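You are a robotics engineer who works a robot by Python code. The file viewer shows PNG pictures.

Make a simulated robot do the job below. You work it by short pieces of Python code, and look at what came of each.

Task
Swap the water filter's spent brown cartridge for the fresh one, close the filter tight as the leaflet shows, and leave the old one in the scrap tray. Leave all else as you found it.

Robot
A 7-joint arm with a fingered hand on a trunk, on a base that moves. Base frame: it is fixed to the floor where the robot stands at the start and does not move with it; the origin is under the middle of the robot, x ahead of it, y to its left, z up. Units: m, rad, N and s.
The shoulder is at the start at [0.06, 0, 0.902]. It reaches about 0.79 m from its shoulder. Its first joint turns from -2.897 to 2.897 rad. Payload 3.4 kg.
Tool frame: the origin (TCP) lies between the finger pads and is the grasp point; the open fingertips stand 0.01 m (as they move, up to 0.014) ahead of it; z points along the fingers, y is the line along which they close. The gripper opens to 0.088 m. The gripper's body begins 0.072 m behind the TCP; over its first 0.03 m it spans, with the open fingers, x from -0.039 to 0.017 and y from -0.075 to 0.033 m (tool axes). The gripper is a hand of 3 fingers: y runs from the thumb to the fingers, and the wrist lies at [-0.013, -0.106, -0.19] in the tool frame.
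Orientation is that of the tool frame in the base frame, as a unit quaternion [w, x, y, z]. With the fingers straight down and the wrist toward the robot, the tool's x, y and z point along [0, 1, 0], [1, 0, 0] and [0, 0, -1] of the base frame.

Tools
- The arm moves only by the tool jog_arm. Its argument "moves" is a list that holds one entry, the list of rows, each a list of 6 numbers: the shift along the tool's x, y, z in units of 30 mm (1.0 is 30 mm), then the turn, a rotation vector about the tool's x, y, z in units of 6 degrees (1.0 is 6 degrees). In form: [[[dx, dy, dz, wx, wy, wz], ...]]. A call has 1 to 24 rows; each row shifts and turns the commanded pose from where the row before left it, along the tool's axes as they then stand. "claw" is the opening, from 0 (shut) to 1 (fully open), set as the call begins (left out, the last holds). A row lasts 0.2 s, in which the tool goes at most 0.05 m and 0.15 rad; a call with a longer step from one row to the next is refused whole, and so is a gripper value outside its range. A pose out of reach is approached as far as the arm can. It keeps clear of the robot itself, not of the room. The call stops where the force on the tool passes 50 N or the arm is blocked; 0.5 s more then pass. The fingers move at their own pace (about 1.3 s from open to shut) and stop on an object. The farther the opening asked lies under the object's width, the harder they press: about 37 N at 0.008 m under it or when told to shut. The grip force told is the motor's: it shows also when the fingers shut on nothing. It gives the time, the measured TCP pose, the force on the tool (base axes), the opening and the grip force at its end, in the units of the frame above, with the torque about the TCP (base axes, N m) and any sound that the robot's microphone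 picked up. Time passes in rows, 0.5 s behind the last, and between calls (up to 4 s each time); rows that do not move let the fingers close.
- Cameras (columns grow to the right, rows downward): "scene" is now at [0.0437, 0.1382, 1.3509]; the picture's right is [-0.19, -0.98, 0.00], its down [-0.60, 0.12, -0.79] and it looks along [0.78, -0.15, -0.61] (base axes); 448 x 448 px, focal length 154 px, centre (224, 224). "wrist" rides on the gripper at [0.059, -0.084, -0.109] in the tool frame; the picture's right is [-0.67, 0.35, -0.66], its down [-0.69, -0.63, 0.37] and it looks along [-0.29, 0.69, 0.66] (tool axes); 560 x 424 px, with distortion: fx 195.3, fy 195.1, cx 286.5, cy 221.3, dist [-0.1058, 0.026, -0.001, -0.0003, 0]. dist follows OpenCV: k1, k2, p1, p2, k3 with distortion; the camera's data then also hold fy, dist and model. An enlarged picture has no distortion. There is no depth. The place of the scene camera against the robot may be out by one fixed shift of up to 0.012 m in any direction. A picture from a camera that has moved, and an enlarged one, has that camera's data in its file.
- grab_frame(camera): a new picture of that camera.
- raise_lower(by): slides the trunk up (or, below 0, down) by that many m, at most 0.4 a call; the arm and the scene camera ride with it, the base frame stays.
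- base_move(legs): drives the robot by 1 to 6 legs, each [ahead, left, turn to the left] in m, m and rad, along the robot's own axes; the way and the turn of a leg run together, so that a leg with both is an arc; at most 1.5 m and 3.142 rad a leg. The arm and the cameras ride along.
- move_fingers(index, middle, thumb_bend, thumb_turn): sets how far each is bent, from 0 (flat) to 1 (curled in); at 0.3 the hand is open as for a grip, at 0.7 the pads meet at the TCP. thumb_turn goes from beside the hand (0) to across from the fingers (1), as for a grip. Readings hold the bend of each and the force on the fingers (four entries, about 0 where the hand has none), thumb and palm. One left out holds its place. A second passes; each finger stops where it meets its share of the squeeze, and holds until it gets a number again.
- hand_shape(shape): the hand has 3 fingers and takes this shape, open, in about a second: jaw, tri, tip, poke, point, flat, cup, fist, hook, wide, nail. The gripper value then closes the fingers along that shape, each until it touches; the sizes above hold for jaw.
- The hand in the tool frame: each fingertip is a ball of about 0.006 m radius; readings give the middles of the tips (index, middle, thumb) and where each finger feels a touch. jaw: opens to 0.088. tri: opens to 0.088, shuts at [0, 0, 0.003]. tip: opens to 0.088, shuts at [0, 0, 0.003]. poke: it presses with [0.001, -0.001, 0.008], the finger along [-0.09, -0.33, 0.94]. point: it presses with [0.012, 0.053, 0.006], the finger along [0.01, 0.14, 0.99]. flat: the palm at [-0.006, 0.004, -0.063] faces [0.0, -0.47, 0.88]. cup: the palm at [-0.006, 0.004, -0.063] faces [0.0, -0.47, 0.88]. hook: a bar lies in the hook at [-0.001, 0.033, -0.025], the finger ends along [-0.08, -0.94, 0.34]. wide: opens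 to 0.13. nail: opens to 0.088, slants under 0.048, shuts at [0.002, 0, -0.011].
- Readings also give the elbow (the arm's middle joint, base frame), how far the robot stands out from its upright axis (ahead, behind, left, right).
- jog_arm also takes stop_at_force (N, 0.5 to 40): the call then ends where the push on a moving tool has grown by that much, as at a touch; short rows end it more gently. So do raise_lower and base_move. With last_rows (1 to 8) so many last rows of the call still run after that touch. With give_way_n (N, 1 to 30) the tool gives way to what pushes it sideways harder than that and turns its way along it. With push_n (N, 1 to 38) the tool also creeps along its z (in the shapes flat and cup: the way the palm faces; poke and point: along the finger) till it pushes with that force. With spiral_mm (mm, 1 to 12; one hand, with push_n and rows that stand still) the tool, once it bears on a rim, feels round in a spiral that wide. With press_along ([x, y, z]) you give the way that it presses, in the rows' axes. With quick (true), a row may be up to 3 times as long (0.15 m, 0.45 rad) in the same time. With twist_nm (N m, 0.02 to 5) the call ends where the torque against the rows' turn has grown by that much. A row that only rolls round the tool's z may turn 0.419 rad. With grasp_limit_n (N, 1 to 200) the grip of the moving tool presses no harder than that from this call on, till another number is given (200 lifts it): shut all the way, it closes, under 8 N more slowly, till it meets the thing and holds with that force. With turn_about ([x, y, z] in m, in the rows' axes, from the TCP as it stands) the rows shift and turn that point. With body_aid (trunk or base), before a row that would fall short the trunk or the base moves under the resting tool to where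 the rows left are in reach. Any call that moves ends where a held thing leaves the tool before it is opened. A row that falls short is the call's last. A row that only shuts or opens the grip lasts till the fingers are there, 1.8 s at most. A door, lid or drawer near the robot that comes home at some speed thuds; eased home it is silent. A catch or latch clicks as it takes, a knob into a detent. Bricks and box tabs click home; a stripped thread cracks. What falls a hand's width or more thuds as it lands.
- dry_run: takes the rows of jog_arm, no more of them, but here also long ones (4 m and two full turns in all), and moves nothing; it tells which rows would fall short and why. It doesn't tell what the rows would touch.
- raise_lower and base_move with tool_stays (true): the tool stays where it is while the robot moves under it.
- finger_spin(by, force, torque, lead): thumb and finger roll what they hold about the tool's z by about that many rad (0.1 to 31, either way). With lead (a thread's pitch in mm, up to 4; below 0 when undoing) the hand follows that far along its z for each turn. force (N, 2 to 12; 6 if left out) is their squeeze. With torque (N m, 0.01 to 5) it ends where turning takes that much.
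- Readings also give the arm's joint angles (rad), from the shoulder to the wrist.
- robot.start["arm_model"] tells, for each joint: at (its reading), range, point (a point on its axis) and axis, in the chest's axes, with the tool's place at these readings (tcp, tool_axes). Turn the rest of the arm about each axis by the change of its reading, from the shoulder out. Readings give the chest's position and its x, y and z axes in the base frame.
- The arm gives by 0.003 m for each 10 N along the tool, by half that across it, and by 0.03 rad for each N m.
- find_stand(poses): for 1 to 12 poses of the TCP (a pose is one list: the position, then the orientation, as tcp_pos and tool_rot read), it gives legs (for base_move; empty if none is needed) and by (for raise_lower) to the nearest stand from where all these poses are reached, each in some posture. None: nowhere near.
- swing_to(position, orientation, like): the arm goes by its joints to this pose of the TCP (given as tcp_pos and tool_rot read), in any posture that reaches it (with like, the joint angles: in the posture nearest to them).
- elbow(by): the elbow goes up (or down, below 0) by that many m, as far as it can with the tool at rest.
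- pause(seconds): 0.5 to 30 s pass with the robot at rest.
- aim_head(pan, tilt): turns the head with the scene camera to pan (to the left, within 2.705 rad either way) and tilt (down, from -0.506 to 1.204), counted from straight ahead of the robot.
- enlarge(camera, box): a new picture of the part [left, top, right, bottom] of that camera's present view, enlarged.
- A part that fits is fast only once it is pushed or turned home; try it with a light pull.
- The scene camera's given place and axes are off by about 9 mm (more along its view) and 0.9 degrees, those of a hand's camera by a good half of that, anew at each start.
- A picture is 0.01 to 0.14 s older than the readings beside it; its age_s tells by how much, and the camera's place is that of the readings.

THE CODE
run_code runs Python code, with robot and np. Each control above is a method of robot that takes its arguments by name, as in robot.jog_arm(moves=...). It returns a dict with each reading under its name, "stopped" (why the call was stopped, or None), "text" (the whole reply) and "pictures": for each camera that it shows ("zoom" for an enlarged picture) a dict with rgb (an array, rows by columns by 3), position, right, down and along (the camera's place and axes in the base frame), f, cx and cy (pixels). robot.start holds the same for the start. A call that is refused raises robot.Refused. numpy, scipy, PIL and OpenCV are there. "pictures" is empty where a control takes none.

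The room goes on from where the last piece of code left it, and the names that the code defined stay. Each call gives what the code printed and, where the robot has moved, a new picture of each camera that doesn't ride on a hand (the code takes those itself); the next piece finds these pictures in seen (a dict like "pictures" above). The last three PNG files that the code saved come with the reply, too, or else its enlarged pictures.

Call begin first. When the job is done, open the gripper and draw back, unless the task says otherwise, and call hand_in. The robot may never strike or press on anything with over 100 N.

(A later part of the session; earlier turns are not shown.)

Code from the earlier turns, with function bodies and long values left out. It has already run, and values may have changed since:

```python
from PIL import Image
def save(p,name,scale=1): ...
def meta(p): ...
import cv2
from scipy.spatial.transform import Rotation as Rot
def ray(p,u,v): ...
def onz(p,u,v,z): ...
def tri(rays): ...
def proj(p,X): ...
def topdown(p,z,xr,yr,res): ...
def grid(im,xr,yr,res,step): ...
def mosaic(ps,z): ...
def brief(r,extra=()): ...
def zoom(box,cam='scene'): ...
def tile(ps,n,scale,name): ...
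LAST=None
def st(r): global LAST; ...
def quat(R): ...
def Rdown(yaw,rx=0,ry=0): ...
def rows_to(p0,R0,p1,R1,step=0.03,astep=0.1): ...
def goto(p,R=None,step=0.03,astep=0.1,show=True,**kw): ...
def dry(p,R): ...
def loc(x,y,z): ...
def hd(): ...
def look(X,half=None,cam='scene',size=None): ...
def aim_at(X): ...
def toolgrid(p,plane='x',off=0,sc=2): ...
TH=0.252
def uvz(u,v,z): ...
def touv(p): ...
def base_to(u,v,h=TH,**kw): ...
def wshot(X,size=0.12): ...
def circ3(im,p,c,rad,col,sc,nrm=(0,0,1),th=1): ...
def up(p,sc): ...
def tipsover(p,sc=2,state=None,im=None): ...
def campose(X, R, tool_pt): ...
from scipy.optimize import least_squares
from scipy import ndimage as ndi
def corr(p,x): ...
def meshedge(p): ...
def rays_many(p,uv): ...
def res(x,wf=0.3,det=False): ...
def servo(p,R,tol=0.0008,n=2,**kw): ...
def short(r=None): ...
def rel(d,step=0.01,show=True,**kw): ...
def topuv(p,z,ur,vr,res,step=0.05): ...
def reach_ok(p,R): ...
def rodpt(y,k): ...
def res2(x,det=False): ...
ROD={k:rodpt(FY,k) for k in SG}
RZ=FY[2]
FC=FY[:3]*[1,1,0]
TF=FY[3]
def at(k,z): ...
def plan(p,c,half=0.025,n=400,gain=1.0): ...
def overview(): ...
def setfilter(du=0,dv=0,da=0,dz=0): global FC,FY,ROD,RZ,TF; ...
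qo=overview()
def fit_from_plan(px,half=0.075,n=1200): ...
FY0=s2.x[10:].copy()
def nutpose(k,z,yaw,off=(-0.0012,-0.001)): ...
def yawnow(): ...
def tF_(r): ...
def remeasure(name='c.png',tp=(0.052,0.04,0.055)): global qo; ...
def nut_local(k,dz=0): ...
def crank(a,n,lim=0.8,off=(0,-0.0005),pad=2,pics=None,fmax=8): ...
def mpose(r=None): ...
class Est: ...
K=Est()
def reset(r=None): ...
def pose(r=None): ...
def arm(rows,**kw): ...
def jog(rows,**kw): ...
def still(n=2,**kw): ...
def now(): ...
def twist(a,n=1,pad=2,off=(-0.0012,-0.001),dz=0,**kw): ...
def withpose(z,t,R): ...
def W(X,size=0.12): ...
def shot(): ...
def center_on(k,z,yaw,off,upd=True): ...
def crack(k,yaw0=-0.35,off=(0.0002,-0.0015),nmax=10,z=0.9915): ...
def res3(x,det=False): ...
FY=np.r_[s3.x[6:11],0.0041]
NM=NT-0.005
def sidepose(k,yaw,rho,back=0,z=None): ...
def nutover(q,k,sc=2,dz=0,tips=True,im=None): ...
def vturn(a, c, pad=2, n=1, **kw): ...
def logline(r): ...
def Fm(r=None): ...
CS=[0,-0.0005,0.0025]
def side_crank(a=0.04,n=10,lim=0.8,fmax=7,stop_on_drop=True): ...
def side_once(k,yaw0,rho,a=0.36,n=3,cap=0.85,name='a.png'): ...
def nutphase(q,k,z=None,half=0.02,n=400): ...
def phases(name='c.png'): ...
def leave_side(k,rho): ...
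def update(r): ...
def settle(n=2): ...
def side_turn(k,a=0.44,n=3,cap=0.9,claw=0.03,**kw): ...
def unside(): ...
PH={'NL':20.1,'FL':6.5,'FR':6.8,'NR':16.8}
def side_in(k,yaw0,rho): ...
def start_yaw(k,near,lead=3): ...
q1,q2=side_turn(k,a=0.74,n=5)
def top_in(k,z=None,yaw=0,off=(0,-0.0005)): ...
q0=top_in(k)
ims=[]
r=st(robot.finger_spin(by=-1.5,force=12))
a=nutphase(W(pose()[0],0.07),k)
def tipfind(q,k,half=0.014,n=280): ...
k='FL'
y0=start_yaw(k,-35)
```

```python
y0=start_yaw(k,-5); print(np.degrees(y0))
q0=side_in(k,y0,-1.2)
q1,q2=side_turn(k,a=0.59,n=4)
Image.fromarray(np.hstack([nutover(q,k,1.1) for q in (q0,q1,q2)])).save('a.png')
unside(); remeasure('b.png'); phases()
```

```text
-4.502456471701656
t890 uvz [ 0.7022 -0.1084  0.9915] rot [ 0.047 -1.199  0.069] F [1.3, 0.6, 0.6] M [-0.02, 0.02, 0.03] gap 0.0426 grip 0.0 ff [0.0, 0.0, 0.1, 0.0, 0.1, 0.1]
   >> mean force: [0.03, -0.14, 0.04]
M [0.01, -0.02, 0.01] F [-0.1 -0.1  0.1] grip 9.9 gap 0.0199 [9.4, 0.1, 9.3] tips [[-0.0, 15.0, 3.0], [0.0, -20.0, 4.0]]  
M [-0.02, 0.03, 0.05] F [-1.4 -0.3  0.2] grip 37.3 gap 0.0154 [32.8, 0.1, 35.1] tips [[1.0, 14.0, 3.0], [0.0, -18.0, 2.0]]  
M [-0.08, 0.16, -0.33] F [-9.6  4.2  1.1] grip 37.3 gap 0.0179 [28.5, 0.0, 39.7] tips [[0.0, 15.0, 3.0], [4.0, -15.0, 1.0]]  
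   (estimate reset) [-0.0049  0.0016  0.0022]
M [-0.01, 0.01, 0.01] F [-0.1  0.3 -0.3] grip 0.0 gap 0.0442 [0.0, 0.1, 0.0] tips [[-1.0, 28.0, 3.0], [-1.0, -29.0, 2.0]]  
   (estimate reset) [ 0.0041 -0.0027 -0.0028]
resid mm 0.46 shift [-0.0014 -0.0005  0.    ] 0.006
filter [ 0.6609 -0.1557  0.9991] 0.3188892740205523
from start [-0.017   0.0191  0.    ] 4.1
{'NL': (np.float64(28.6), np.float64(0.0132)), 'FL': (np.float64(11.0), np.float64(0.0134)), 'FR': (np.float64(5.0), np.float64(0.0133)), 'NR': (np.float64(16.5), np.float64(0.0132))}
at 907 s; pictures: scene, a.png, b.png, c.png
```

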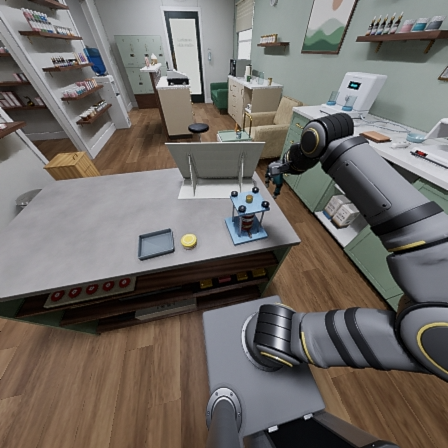

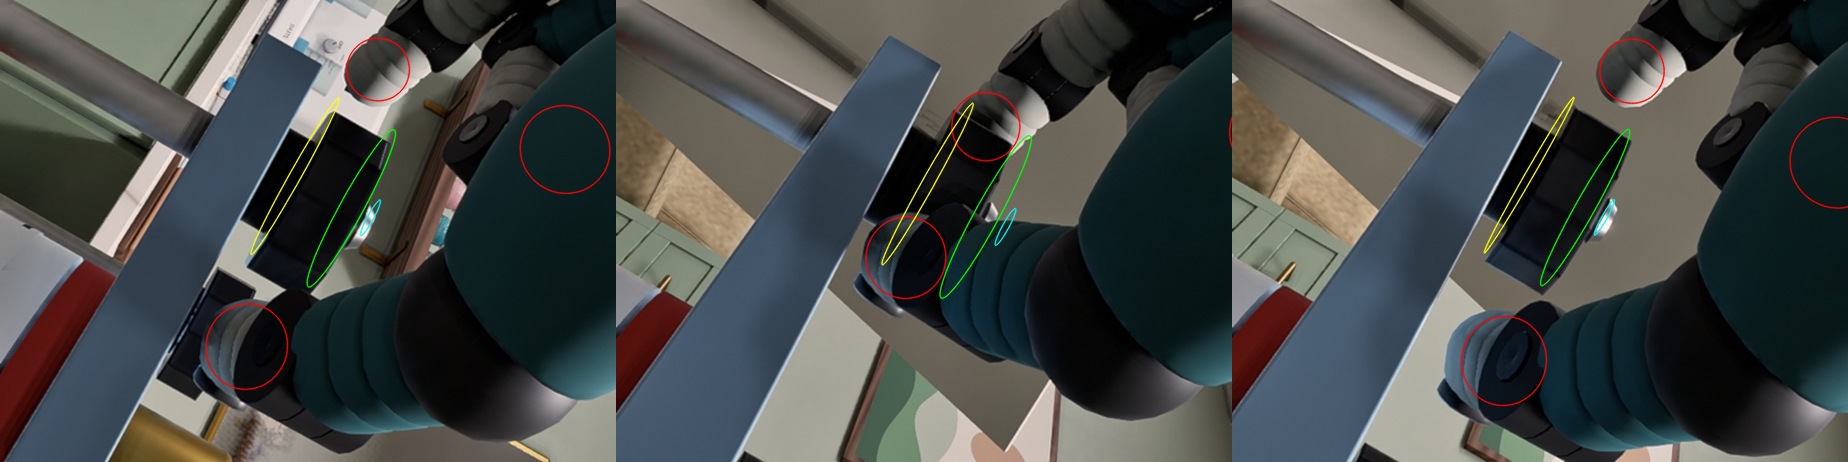

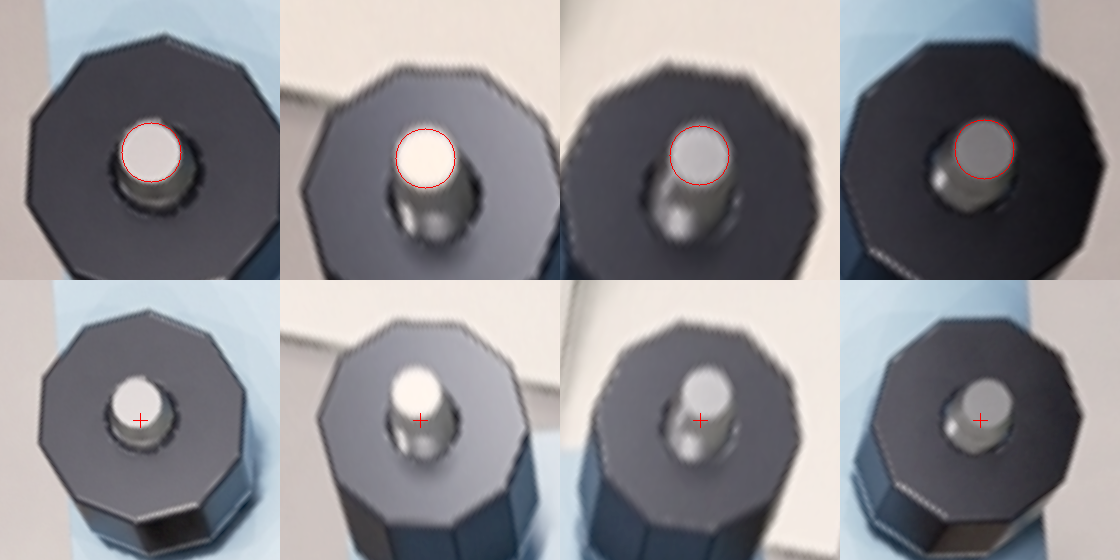

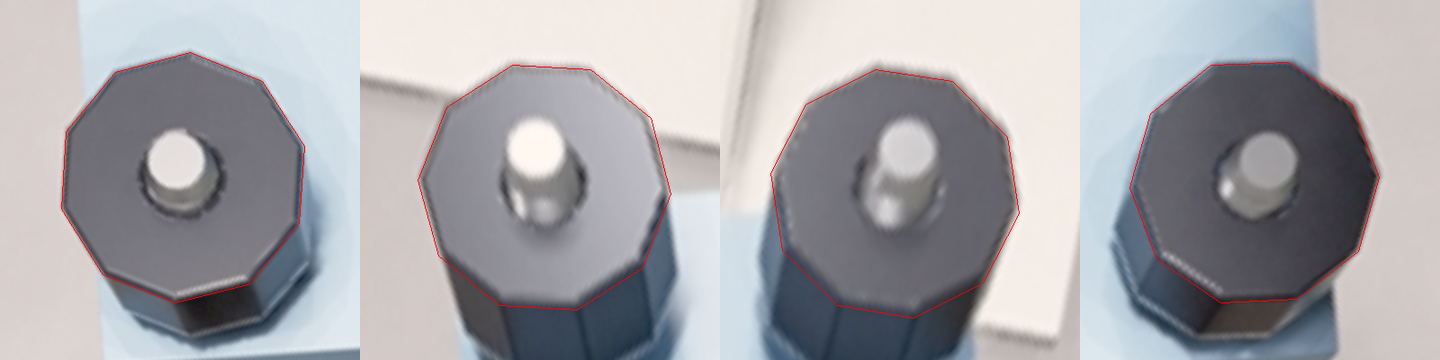

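```python
K.loaded=False
def update(r,moved=False):
    p,R=mpose(r)
    f=max(np.linalg.norm(r.get('mean force') or [0,0,0]),np.linalg.norm(r['ft_force'])-1.0); fresh=np.linalg.norm(p-K.last[0])>0.00035
    if f>K.fmax or (K.fixedgrip and r['finger_force']>3): K.loaded=True
    elif moved: K.loaded=False
    if fresh and not K.loaded:
        if np.linalg.norm(p-K.p)>0.005 or (K.R.inv()*R).magnitude()>0.04: print('   (estimate reset)',(p-K.p).round(4)); reset(r); return
        g=K.P/(K.P+0.7**2); K.p=K.p+g*(p-K.p); K.P*=1-g
        g=K.Q/(K.Q+3.0**2); K.R=K.R*Rot.from_rotvec(g*(K.R.inv()*R).as_rotvec()); K.Q*=1-g
    K.last=(p,R)
K.fmax=2.2; K.fixedgrip=True
def arm(rows,**kw):
    r=st(robot.jog_arm(moves=[rows],**kw))
    if r['stopped'] or any(k in kw for k in ('push_n','give_way_n','spiral_mm')): reset(r); K.P=1.5**2; return r
    c=np.array(kw.get('turn_about',[0,0,0]),float); p0,R0_=K.p.copy(),K.R
    for row in rows:
        X=K.p+K.R.apply(c+np.array(row[:3])*0.03); K.R=K.R*Rot.from_rotvec(np.array(row[3:])*np.radians(6)); K.p=X-K.R.apply(c)
    d=np.linalg.norm(K.p-p0)*1000; a=(R0_.inv()*K.R).magnitude()
    if d>1e-6 or a>1e-9: K.P+=0.1**2+(0.006*d)**2+(1.0*a)**2; K.Q+=0.3**2+(0.01*d)**2+(4*a)**2
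    update(r,moved=d>1.5); return r
FW=3.0
def remeasure(name=None,tp=(0.052,0.04,0.055),quiet=False):
    global qo,FW
    R=Rdown(TH); p=campose(FY[:3]-[0,0,0.007],R,tp); goto(p,R,show=False); now(); settle(1)
    qo=W(FY[:3]-[0,0,0.01],size=0.17)
    F={k:tipfind(qo,k) for k in ['NL','FL','FR','NR']}
    f=least_squares(lambda y:np.concatenate([(rodpt(np.r_[y[0],y[1],FY[2],y[2],FY[4],FY[5]],k)-F[k][0])[:2] for k in F])*1000,[FY[0],FY[1],FY[3]],loss='cauchy',f_scale=1.0,x_scale=[0.001,0.001,0.02])
    d=touv(np.r_[f.x[:2]-FY[:2],0]); da=f.x[2]-FY[3]
    if abs(d[0])>0.002 or abs(d[1])>0.0012 or abs(da)>0.012: FW=0; print('FILTER MOVED')
    g=1/(FW+1); FW=min(FW+1,4)
    print('resid mm',np.abs(f.fun).max().round(2),'shift',d[:2],round(da,3),end=' '); setfilter(d[0]*g,d[1]*g,da*g)
    if not quiet: print('from start',touv(FY[:3]-FY0[:3])[:2],np.degrees(FY[3]-FY0[3]).round(1))
    if name:
        a=np.hstack([F[k][1] for k in F]); b=np.hstack([plan(qo,ROD[k]-[0,0,0.0035],half=0.018,n=280,gain=1.5)['rgb'] for k in F])
        Image.fromarray(np.vstack([a,b])).save(name)
setfilter(0.0005,0.0002,-0.0014)
TOT={'NL':130,'FL':4.5,'FR':0,'NR':9.5}; PH.update({'FL':11.3,'NL':28.7})
def stroke(k,near,rho,a=0.44,n=3,sgn=1,lead=3,**kw):
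    y0=start_yaw(k,near,lead*sgn); print('start yaw',np.degrees(y0).round(1))
    q0=side_in(k,y0,rho); q1,q2=side_turn(k,a=a*sgn,n=n,**kw)
    Image.fromarray(np.hstack([nutover(q,k,1.1) for q in (q0,q1,q2)])).save('a.png')
    unside(); remeasure(quiet=True)
    o=nutphase(qo,k); ph=(o[0]-np.degrees(TF-TH))%36; d=(sgn*(ph-PH[k])+3)%36-3; PH[k]=ph; TOT[k]+=sgn*d
    Image.fromarray(o[3]).save('c.png'); print('==',k,'turned',round(d,1),'total',round(TOT[k],1)); return d
for i in range(2): stroke('FL',-8,-1.2)
```

```text
filter [ 0.6614 -0.1555  0.9991] 0.31748927402055227
start yaw 0.1
t922 uvz [ 0.7011 -0.1086  0.9914] rot [-0.001 -1.2   -0.001] F [0.3, -1.2, 0.0] M [0.0, -0.01, 0.04] gap 0.0442 grip 0.1 ff [0.1, 0.1, 0.0, 0.1, 0.0, 0.1]
   >> mean force: [-0.21, -0.41, 0.12]
M [-0.02, 0.02, 0.03] F [ 0.2 -0.1  0.1] grip 9.8 gap 0.0222 [9.1, 0.0, 8.4] tips [[0.0, 16.0, 3.0], [-0.0, -17.0, 2.0]]  
M [0.01, 0.0, 0.02] F [-1.2 -0.5 -0.1] grip 37.4 gap 0.0172 [33.1, 0.0, 35.5] tips [[0.0, 16.0, 3.0], [-0.0, -16.0, 2.0]]  
M [-0.05, 0.07, -0.29] F [-2.2 -7.6  0.8] grip 37.0 gap 0.0183 [32.7, 0.0, 33.6] tips [[0.0, 17.0, 3.0], [2.0, -14.0, 1.0]]  
M [0.02, 0.02, 0.06] F [-0.3 -0.1 -0.1] grip 0.0 gap 0.0442 [0.0, 0.1, 0.0] tips [[-1.0, 28.0, 3.0], [0.0, -29.0, 4.0]]  
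resid mm 0.09 shift [ 0.     -0.0005] -0.004 filter [ 0.6614 -0.1556  0.9991] 0.3165191144093681
== FL turned 0.7 total 5.2
start yaw 0.7
t956 uvz [ 0.701  -0.1087  0.9915] rot [-0.008 -1.2   -0.011] F [-0.3, -0.4, 0.1] M [0.0, -0.04, 0.01] gap 0.0442 grip 0.1 ff [0.0, 0.0, 0.0, 0.0, 0.0, 0.1]
   >> mean force: [-0.42, 0.11, 0.05]
M [-0.02, 0.0, 0.07] F [ 0.  -0.4  0.3] grip 10.1 gap 0.0225 [9.0, 0.1, 8.6] tips [[1.0, 18.0, 3.0], [1.0, -17.0, 2.0]]  
M [0.0, -0.02, 0.04] F [-0.8 -1.1 -0.1] grip 36.6 gap 0.0177 [32.8, 0.0, 34.5] tips [[-0.0, 16.0, 3.0], [-0.0, -16.0, 2.0]]  
M [0.01, 0.03, -0.28] F [-1.  -8.3 -0.6] grip 37.2 gap 0.0187 [32.5, 0.1, 31.4] tips [[-1.0, 18.0, 3.0], [2.0, -12.0, 1.0]]  
M [-0.04, -0.03, -0.02] F [-0.1 -0.3 -0.2] grip 0.0 gap 0.045 [0.1, 0.0, 0.0] tips [[0.0, 28.0, 4.0], [0.0, -29.0, 3.0]]  
resid mm 0.3 shift [0.0005 0.0011] -0.0 filter [ 0.6615 -0.1554  0.9991] 0.31646702314257136
== FL turned 2.2 total 7.4
at 975 s; pictures: scene, a.png, c.png
```

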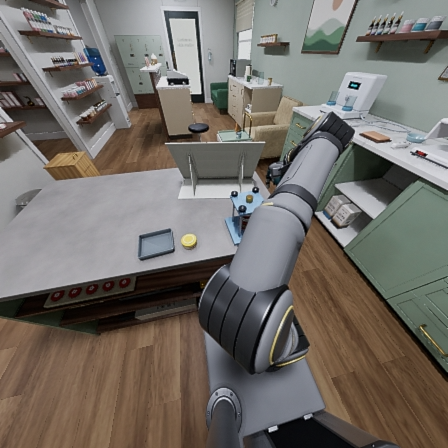

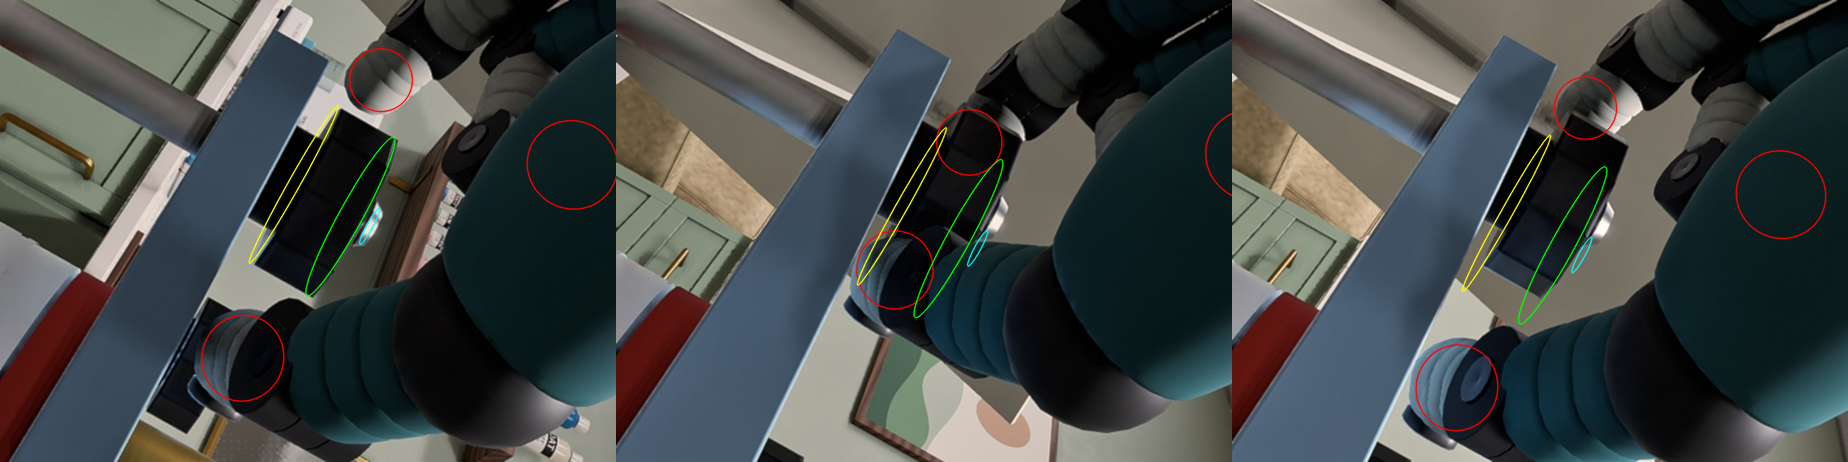

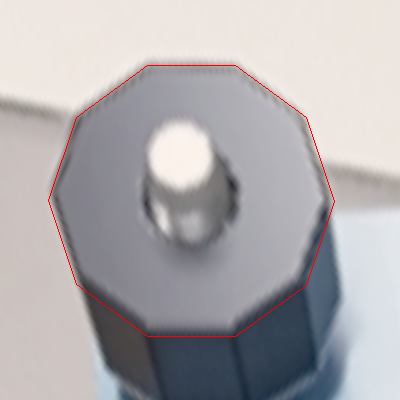

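```python
print(LAST['joint angles'],LAST['elbow'])
QN=[0.05,-0.15,-0.05,1.6,0.05,1.08,-0.1]
def home(p=None):
    p=uvz(0.66,-0.08,1.055) if p is None else p
    t=pose()[0]
    if t[2]<1.06: rel([0,0,1.065-t[2]],show=False)
    r=st(robot.swing_to(position=[float(x) for x in p],orientation=quat(Rdown(TH)),like=QN)); reset(r); K.loaded=False; print('home',r['joint angles'],r['stopped']); settle(1)
home(uvz(0.64,-0.04,1.08))
k='FL'; y0=start_yaw(k,-8,lead=3); print(np.degrees(y0))
q0=side_in(k,y0,-1.38); print(LAST['joint angles'])
Image.fromarray(nutover(q0,k,2)).save('a.png')
t,R=pose(); w=R.inv().apply([0,0,0.2])/np.radians(6)
print(robot.dry_run(moves=[[[0,0,0]+list(map(float,w))]*2])['text'])
```

```text
[-1.634, 0.49, -2.433, 1.751, 0.78, 1.309, -0.813] [0.2932, 0.0584, 1.1449]
home [0.028, -0.269, 0.202, 1.592, -0.061, 1.178, 0.185] None
2.9376376120422663
t995 uvz [ 0.701  -0.1083  0.9911] rot [-0.035 -1.38  -0.043] F [0.0, 0.5, 0.6] M [-0.01, 0.01, -0.02] gap 0.045 grip 0.0 ff [0.0, 0.0, 0.0, 0.0, 0.0, 0.0]
   >> mean force: [0.03, -0.13, -0.17]
[-0.197, 0.129, 0.372, 1.941, -1.543, 1.398, 0.59]
every row is in reach
fingertips at the last pose, as now bent (base frame): [[0.73, 0.085, 0.991], [0.679, 0.097, 1.006], [0.686, 0.049, 0.991]]
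at 995 s; pictures: scene, a.png
```

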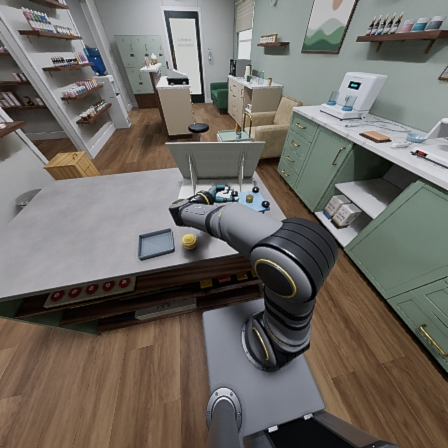

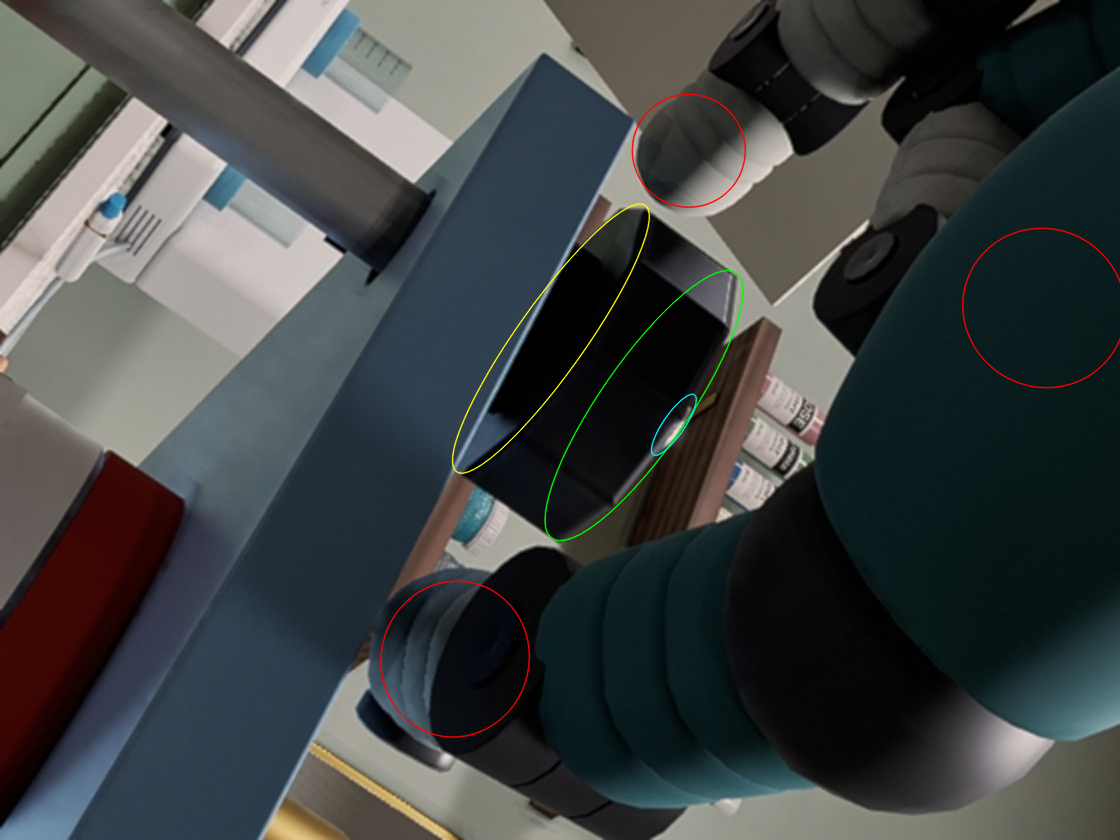

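```python
q1,q2=side_turn(k,a=0.40,n=2,cap=0.6,quick=True)
Image.fromarray(np.hstack([nutover(q,k,1.1) for q in (q0,q1,q2)])).save('a.png')
def after(k,sgn=1):
    unside(); remeasure(quiet=True)
    o=nutphase(qo,k); ph=(o[0]-np.degrees(TF-TH))%36; d=(sgn*(ph-PH[k])+3)%36-3; PH[k]=ph; TOT[k]+=sgn*d
    Image.fromarray(o[3]).save('c.png'); print('==',k,'turned',round(d,1),'total',round(TOT[k],1)); return d
after(k)
```

```text
M [-0.01, -0.02, 0.02] F [ 0.6  0.2 -0. ] grip 9.6 gap 0.0177 [10.1, 0.0, 9.0] tips [[0.0, 15.0, 4.0], [-0.0, -17.0, 2.0]]  
M [-0.02, -0.02, 0.04] F [-0.6 -0.6  0.2] grip 37.5 gap 0.0139 [32.9, 0.0, 34.3] tips [[0.0, 15.0, 3.0], [-0.0, -15.0, 2.0]]  
M [-0.01, 0.08, -0.41] F [-4.2 -1.8  0.9] grip 36.8 gap 0.0154 [35.1, 0.0, 39.6] tips [[-0.0, 17.0, 3.0], [1.0, -13.0, 1.0]]  
M [0.0, 0.0, -0.01] F [-0.3 -0.2  0.2] grip 0.2 gap 0.0442 [0.0, 0.0, 0.1] tips [[-0.0, 29.0, 2.0], [0.0, -29.0, 2.0]]  
resid mm 0.19 shift [-0.0001  0.0001] -0.002 filter [ 0.6614 -0.1553  0.9991] 0.31600825601631416
== FL turned 8.1 total 15.6
at 1014 s; pictures: scene, a.png, c.png
```

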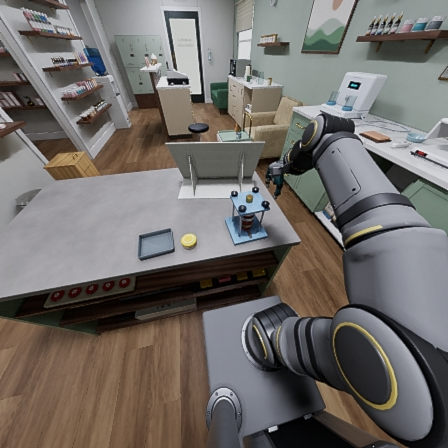

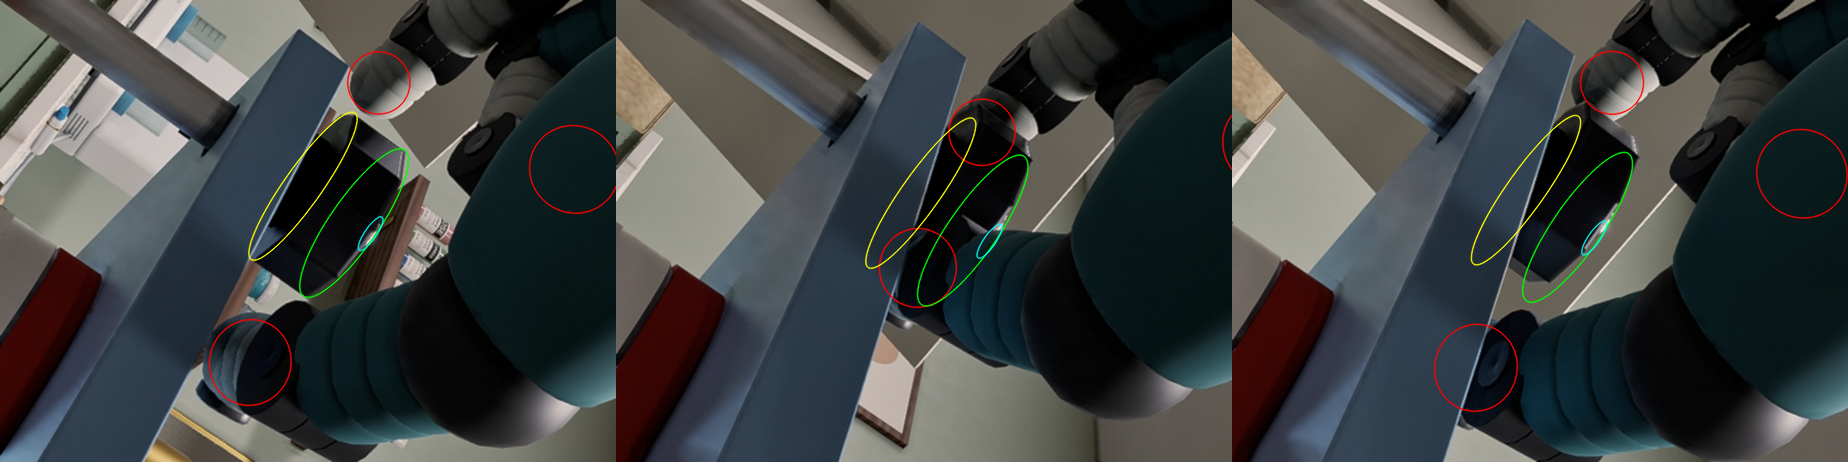

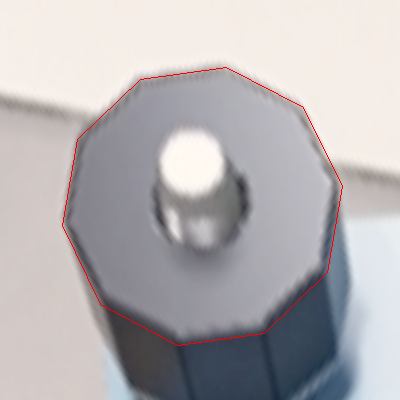

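```python
try: stroke('FL',-22,-1.38,a=0.6,n=3,cap=0.8,quick=True)
except RuntimeError as e: print('err',e)
```

```text
start yaw -25.0
t1029 uvz [ 0.7021 -0.1088  0.9911] rot [ 0.301 -1.357  0.364] F [-0.2, -0.3, -0.7] M [0.0, 0.01, 0.01] gap 0.0442 grip 0.2 ff [0.0, 0.1, 0.0, 0.1, 0.1, 0.1]
   >> mean force: [-0.08, -0.05, 0.02]
M [0.01, -0.02, -0.08] F [4.  5.8 1.1] grip 9.9 gap 0.0112 [9.6, 0.0, 10.1] tips [[1.0, 11.0, 4.0], [-0.0, -16.0, 2.0]]  
M [0.02, -0.02, 0.01] F [0.9 5.3 1. ] grip 0.0 gap 0.045 [0.0, 0.1, 0.0] tips [[-0.0, 27.0, 3.0], [0.0, -28.0, 2.0]]  
resid mm 0.18 shift [ 0.0006 -0.0003] -0.002 filter [ 0.6616 -0.1554  0.9991] 0.31562754612066213
== FL turned 1.3 total 16.9
at 1047 s; pictures: scene, a.png, c.png
```

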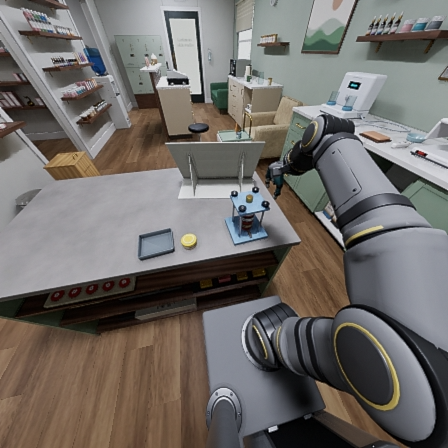

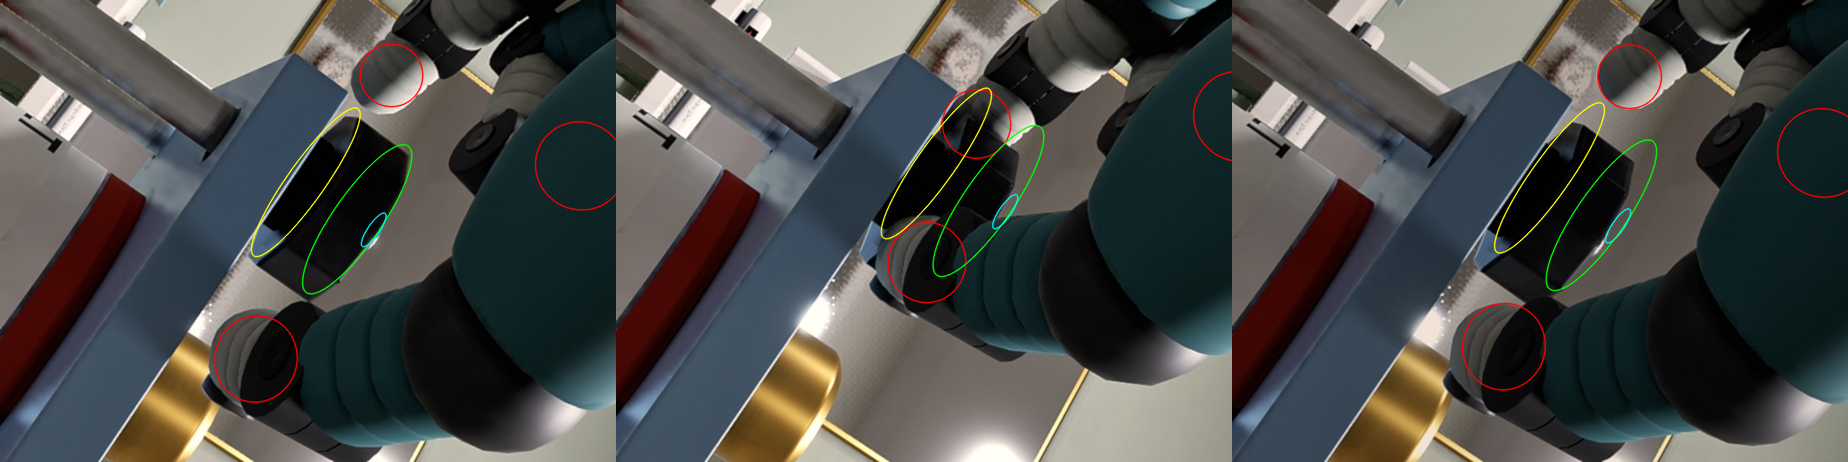

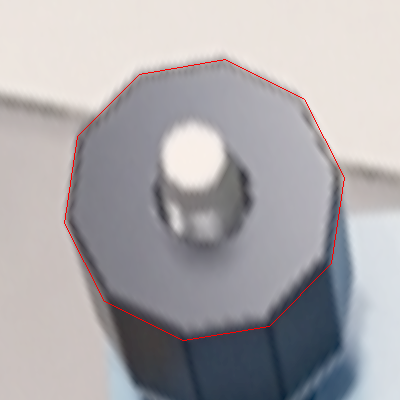

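```python
def side_turn(k,a=0.44,n=3,cap=0.9,claw=0.03,**kw):
    for tr in range(4):
        logline(still(6,claw=claw,grasp_limit_n=10)); f=tF_(LAST)
        if np.linalg.norm(f)<1.8:
            logline(still(6,claw=claw,grasp_limit_n=200)); f=tF_(LAST)
            if np.linalg.norm(f)<4:
                r=vturn(a,CS,pad=0,n=n,twist_nm=cap,**kw); logline(r); break
        still(5,claw=0.5)
        d=np.array([0,np.clip(f[1]*0.0003,-0.001,0.001),-np.clip(f[2]*0.0004,-0.0012,0.0012)]); print('  retry, tool force',f.round(1),'shift',d*1000)
        Rm=pose()[1]; rel(Rm.apply([0,0,-0.004]),show=False); rel(Rm.apply(d+[0,0,0.004]),show=False); now()
    q1=W(at(k,NM),0.07)
    still(5,claw=0.5); now()
    q2=W(at(k,NM),0.07)
    return q1,q2
def sidepose(k,yaw,rho,back=0,z=None):
    R=Rdown(TH+yaw,0,rho); return at(k,z or NM+(0.0008 if rho<0 else 0))-R.apply([0,-0.0005,0.0025+back]),R
try: stroke('FL',-22,-1.3,a=0.6,n=3,cap=0.8,quick=True)
except RuntimeError as e: print('err',e)
```

```text
start yaw -23.7
t1061 uvz [ 0.7022 -0.1088  0.9921] rot [ 0.268 -1.28   0.353] F [0.5, 0.2, -0.8] M [0.01, 0.01, -0.01] gap 0.045 grip 0.0 ff [0.1, 0.1, 0.0, 0.0, 0.0, 0.0]
   >> mean force: [-0.12, -0.12, -0.06]
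M [-0.01, -0.07, 0.09] F [2.5 4.4 1.3] grip 10.1 gap 0.0112 [9.0, 0.0, 10.6] tips [[-0.0, 13.0, 4.0], [0.0, -14.0, 2.0]]  
  retry, tool force [ 0.1  0.6 -5.2] shift [0.     0.1681 1.2   ]
M [0.01, -0.09, 0.08] F [-0.1 -1.4  0.2] grip 10.1 gap 0.0106 [9.8, 0.1, 8.5] tips [[2.0, 10.0, 4.0], [0.0, -16.0, 3.0]]  
M [0.0, -0.02, 0.04] F [-2.5 -5.5  0.2] grip 19.2 gap 0.0067 [18.4, 0.0, 17.9] tips [[1.0, 10.0, 4.0], [-1.0, -15.0, 3.0]]  
  retry, tool force [-1.8 -0.1  5.8] shift [ 0.     -0.0349 -1.2   ]
M [-0.01, -0.04, 0.01] F [-0.3 -0.5 -0.1] grip 10.1 gap 0.022 [8.9, 0.0, 8.8] tips [[1.0, 15.0, 3.0], [0.0, -20.0, 4.0]]  
M [0.0, 0.04, 0.03] F [-3.3 -2.9  0.3] grip 36.8 gap 0.0166 [32.3, 0.0, 34.2] tips [[1.0, 15.0, 4.0], [0.0, -18.0, 2.0]]  
  retry, tool force [-1.3 -1.8  3.8] shift [ 0.     -0.5507 -1.2   ]
M [-0.01, 0.0, 0.0] F [-0.2  0.6  0.4] grip 9.9 gap 0.0233 [9.1, 0.0, 9.3] tips [[0.0, 15.0, 3.0], [-0.0, -20.0, 2.0]]  
M [-0.01, 0.0, 0.04] F [0.7 4.1 0.6] grip 37.0 gap 0.0178 [31.3, 0.0, 33.2] tips [[0.0, 15.0, 4.0], [-0.0, -17.0, 2.0]]  
  retry, tool force [ 0.5 -1.  -4. ] shift [ 0.     -0.3042  1.2   ]
resid mm 0.11 shift [-0.0012 -0.001 ] 0.011 filter [ 0.6613 -0.1556  0.9991] 0.31784700083518985
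== FL turned 8.6 total 25.5
at 1108 s; pictures: scene, a.png, c.png
```

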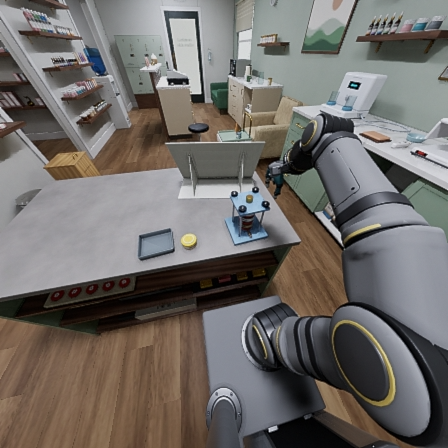

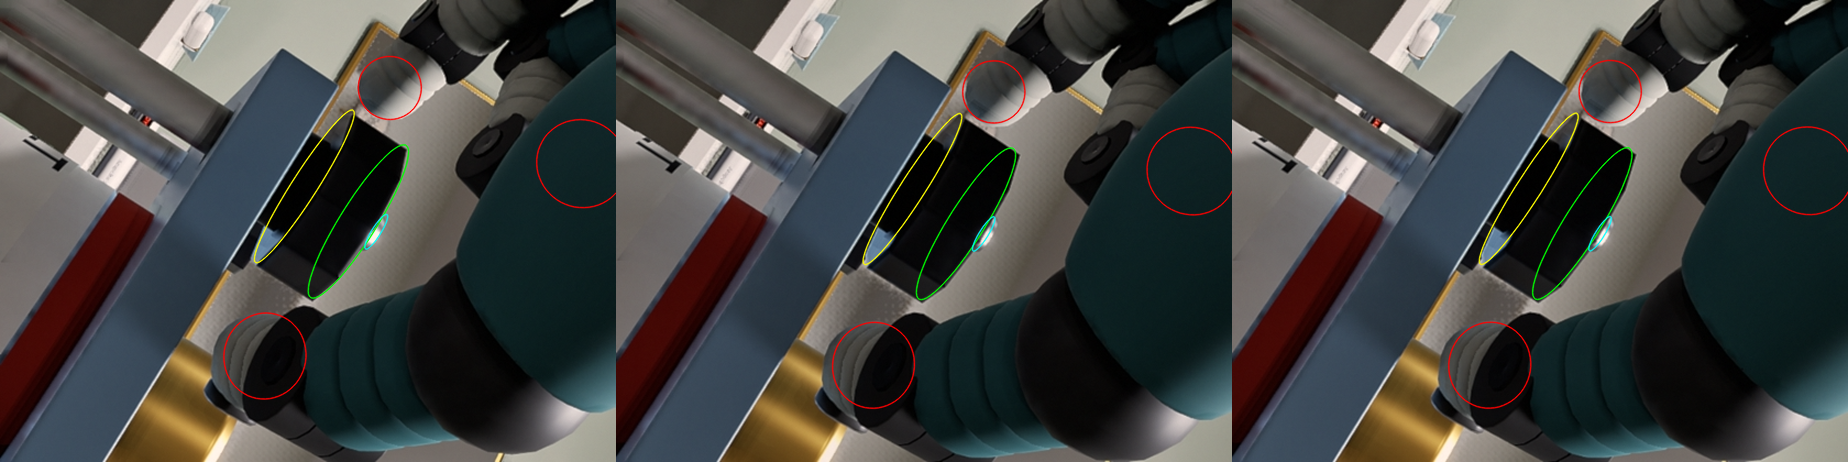

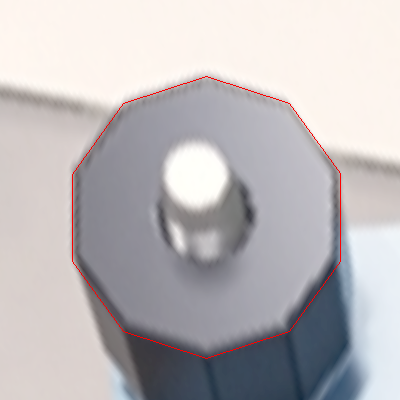

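```python
def sep(r=None):
    f=np.array((r or LAST)['fingertips']); return f[0,1]-f[2,1]
def side_turn(k,a=0.44,n=3,cap=0.9,claw=0.03,**kw):
    for tr in range(4):
        still(2,claw=0.38)
        logline(still(7,claw=claw,grasp_limit_n=6)); f=tF_(LAST)
        if np.linalg.norm(f)<1.8 and sep()>0.0305:
            logline(still(7,claw=claw,grasp_limit_n=200)); f=tF_(LAST)
            if np.linalg.norm(f)<5 and sep()>0.028:
                r=vturn(a,CS,pad=0,n=n,twist_nm=cap,**kw); logline(r); break
        still(5,claw=0.5)
        d=np.array([0,0,-np.clip(f[2]*0.00015,-0.0006,0.0006)]); print('  retry, tool force',f.round(1),'shift',d*1000)
        Rm=pose()[1]; rel(Rm.apply([0,0,-0.004]),show=False); rel(Rm.apply(d+[0,0,0.004]),show=False); now()
    q1=W(at(k,NM),0.07)
    still(5,claw=0.5); now()
    q2=W(at(k,NM),0.07)
    return q1,q2
try: stroke('FL',-15,-1.3,a=0.66,n=3,cap=0.8,quick=True)
except RuntimeError as e: print('err',e)
```

```text
start yaw -14.9
t1123 uvz [ 0.7016 -0.1087  0.9919] rot [ 0.169 -1.292  0.223] F [0.6, 0.0, -0.1] M [-0.01, 0.01, 0.01] gap 0.0443 grip 0.2 ff [0.0, 0.0, 0.0, 0.1, 0.0, 0.0]
   >> mean force: [-0.38, -0.16, 0.26]
M [0.04, -0.01, -0.02] F [0.2 0.1 0.1] grip 5.9 gap 0.0197 [6.0, 0.0, 5.3] tips [[0.0, 15.0, 3.0], [-0.0, -19.0, 3.0]]  
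M [-0.01, 0.03, -0.1] F [-3.3 -2.5  0. ] grip 36.9 gap 0.0165 [31.6, 0.0, 34.7] tips [[-0.0, 15.0, 3.0], [-0.0, -16.0, 2.0]]  
M [0.25, 0.29, -0.35] F [ 7.8 -0.2  7.2] grip 12.2 gap 0.0015 [7.5, 0.0, 4.0] tips [[6.0, -20.0, -10.0], [-1.0, 18.0, -9.0]]  
FILTER MOVED
resid mm 16.64 shift [0.008  0.0041] 0.019 filter [ 0.6694 -0.1515  0.9991] 0.33721417961106825
== FL turned 31.6 total 57.1
at 1144 s; pictures: scene, a.png, c.png
```

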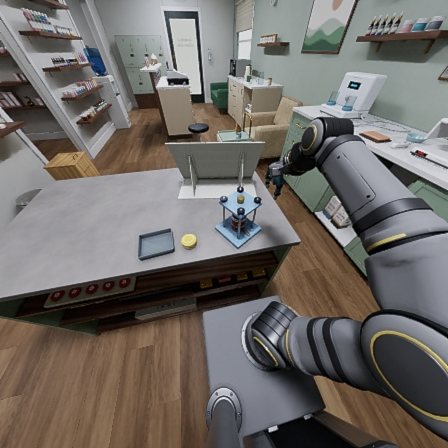

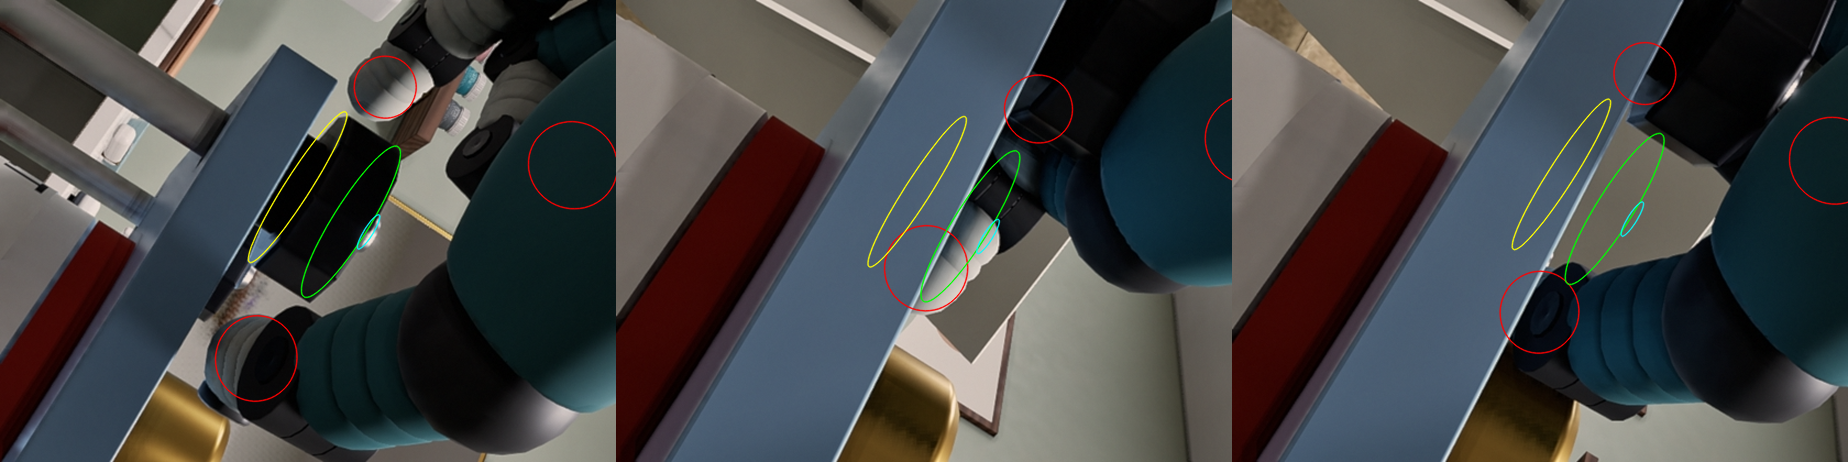

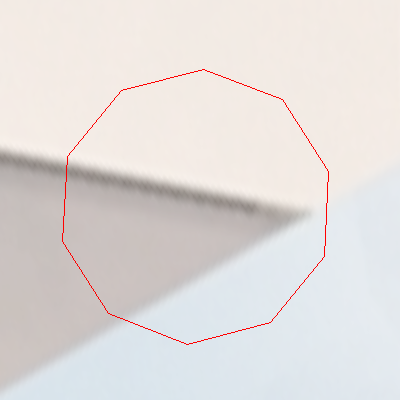

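```python
short(); print(LAST['fingertips'],LAST['joint angles'])
setfilter(-0.008,-0.0041,-0.019)
goto(uvz(0.60,-0.17,1.06),Rdown(TH),show=False); now()
qo=W(uvz(0.66,-0.12,0.99),size=0.24)
Image.fromarray(topuv(qo,RZ,(0.56,0.76),(-0.23,-0.03),0.0002,step=0.02)).save('a.png')
save(look(uvz(0.66,-0.12,0.9),size=0.3),'b.png',2)
```

```text
t1144 uvz [ 0.6222 -0.2081  1.0462] rot [-0.003 -0.001  0.001] F [0.1, -0.3, -0.9] M [0.01, -0.03, -0.02] gap 0.0442 grip 0.0 ff [0.0, 0.0, 0.0, 0.0, 0.0, 0.0]
   >> mean force: [-0.23, -0.25, 0.32]
[[-0.0001, 0.0279, 0.0032], [-0.0075, -0.0033, -0.0393], [-0.0004, -0.0285, 0.0025]] [-0.524, -0.438, -0.642, 1.751, -0.18, 1.1, -0.134]
filter [ 0.6614 -0.1556  0.9991] 0.31821417961106824
at 1145 s; pictures: scene, a.png, b.png
```

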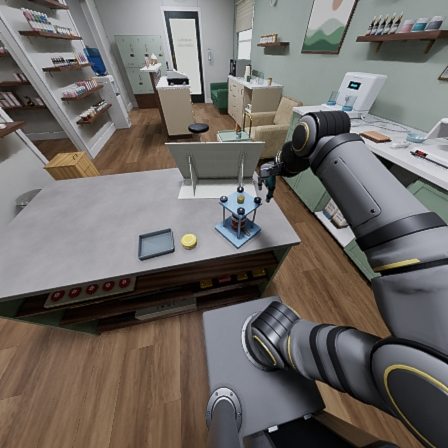

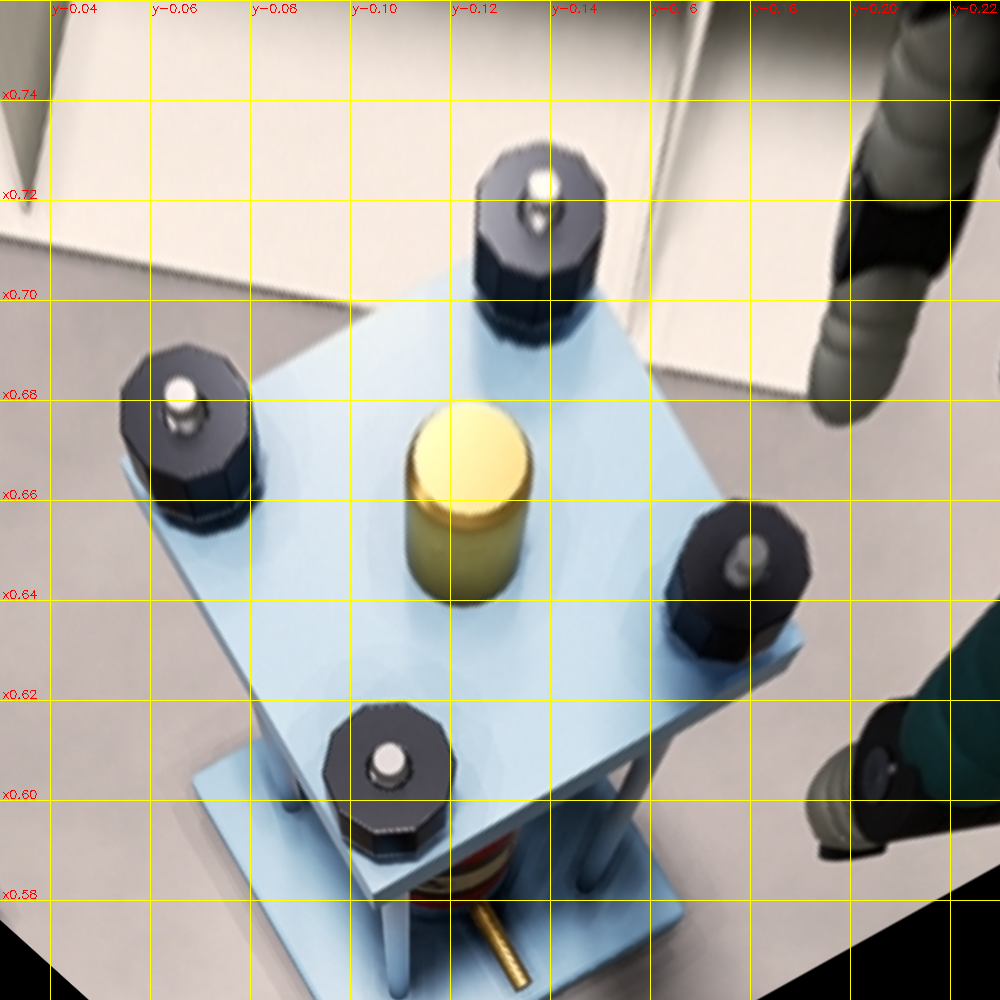

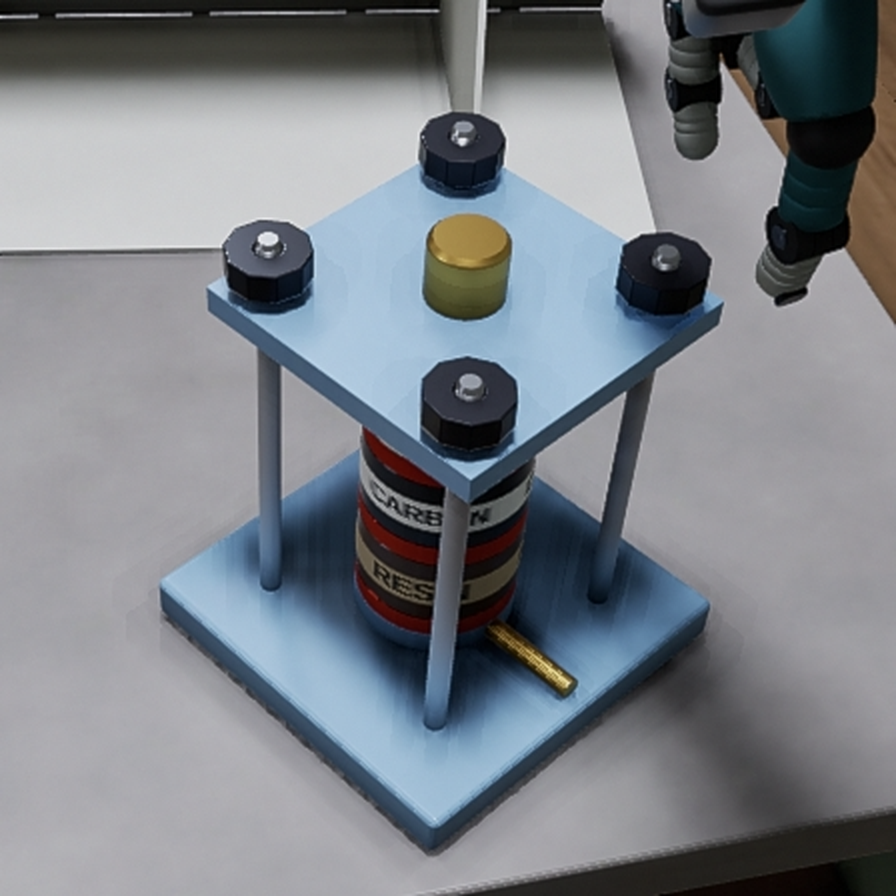

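```python
setfilter(0.6651-0.6614,-0.1231+0.1556,TH+np.radians(29.8)-TF); FW=0
remeasure('b.png'); phases()
def fence(c,th,gap=0.0,z=0.8335,rho=-0.6):
    a=np.array([np.cos(th),np.sin(th),0]); b=np.array([-a[1],a[0],0])
    R=Rdown(th+0.08,0,rho); mid=np.array([-0.0044,0,0.0018])
    p=c*[1,1,0]+b*(0.07+0.006+gap)-R.apply(mid); p[2]=z; return p,R
st(robot.hand_shape(shape='jaw')); still(3,claw=1.0)
home(uvz(0.62,-0.02,1.08))
p,R=fence(FC,TF,gap=0.025)
print(touv(p),reach_ok(p+[0,0,0.1],R),reach_ok(p,R))
```

```text
filter [ 0.6651 -0.1231  0.9991] 0.7721081170943103
resid mm 0.1 shift [ 0.0004 -0.0004] -0.001 filter [ 0.6654 -0.1235  0.9991] 0.7714814022133253
from start [-0.0124  0.0513] 30.0
{'NL': (np.float64(28.4), np.float64(0.0133)), 'FL': (np.float64(4.4), np.float64(0.0134)), 'FR': (np.float64(6.3), np.float64(0.0134)), 'NR': (np.float64(15.8), np.float64(0.0131))}
home [0.037, -0.326, 0.264, 1.634, -0.061, 1.194, 0.237] None
[ 0.6127 -0.032   0.8335] True True
at 1155 s; pictures: scene, b.png, c.png
```

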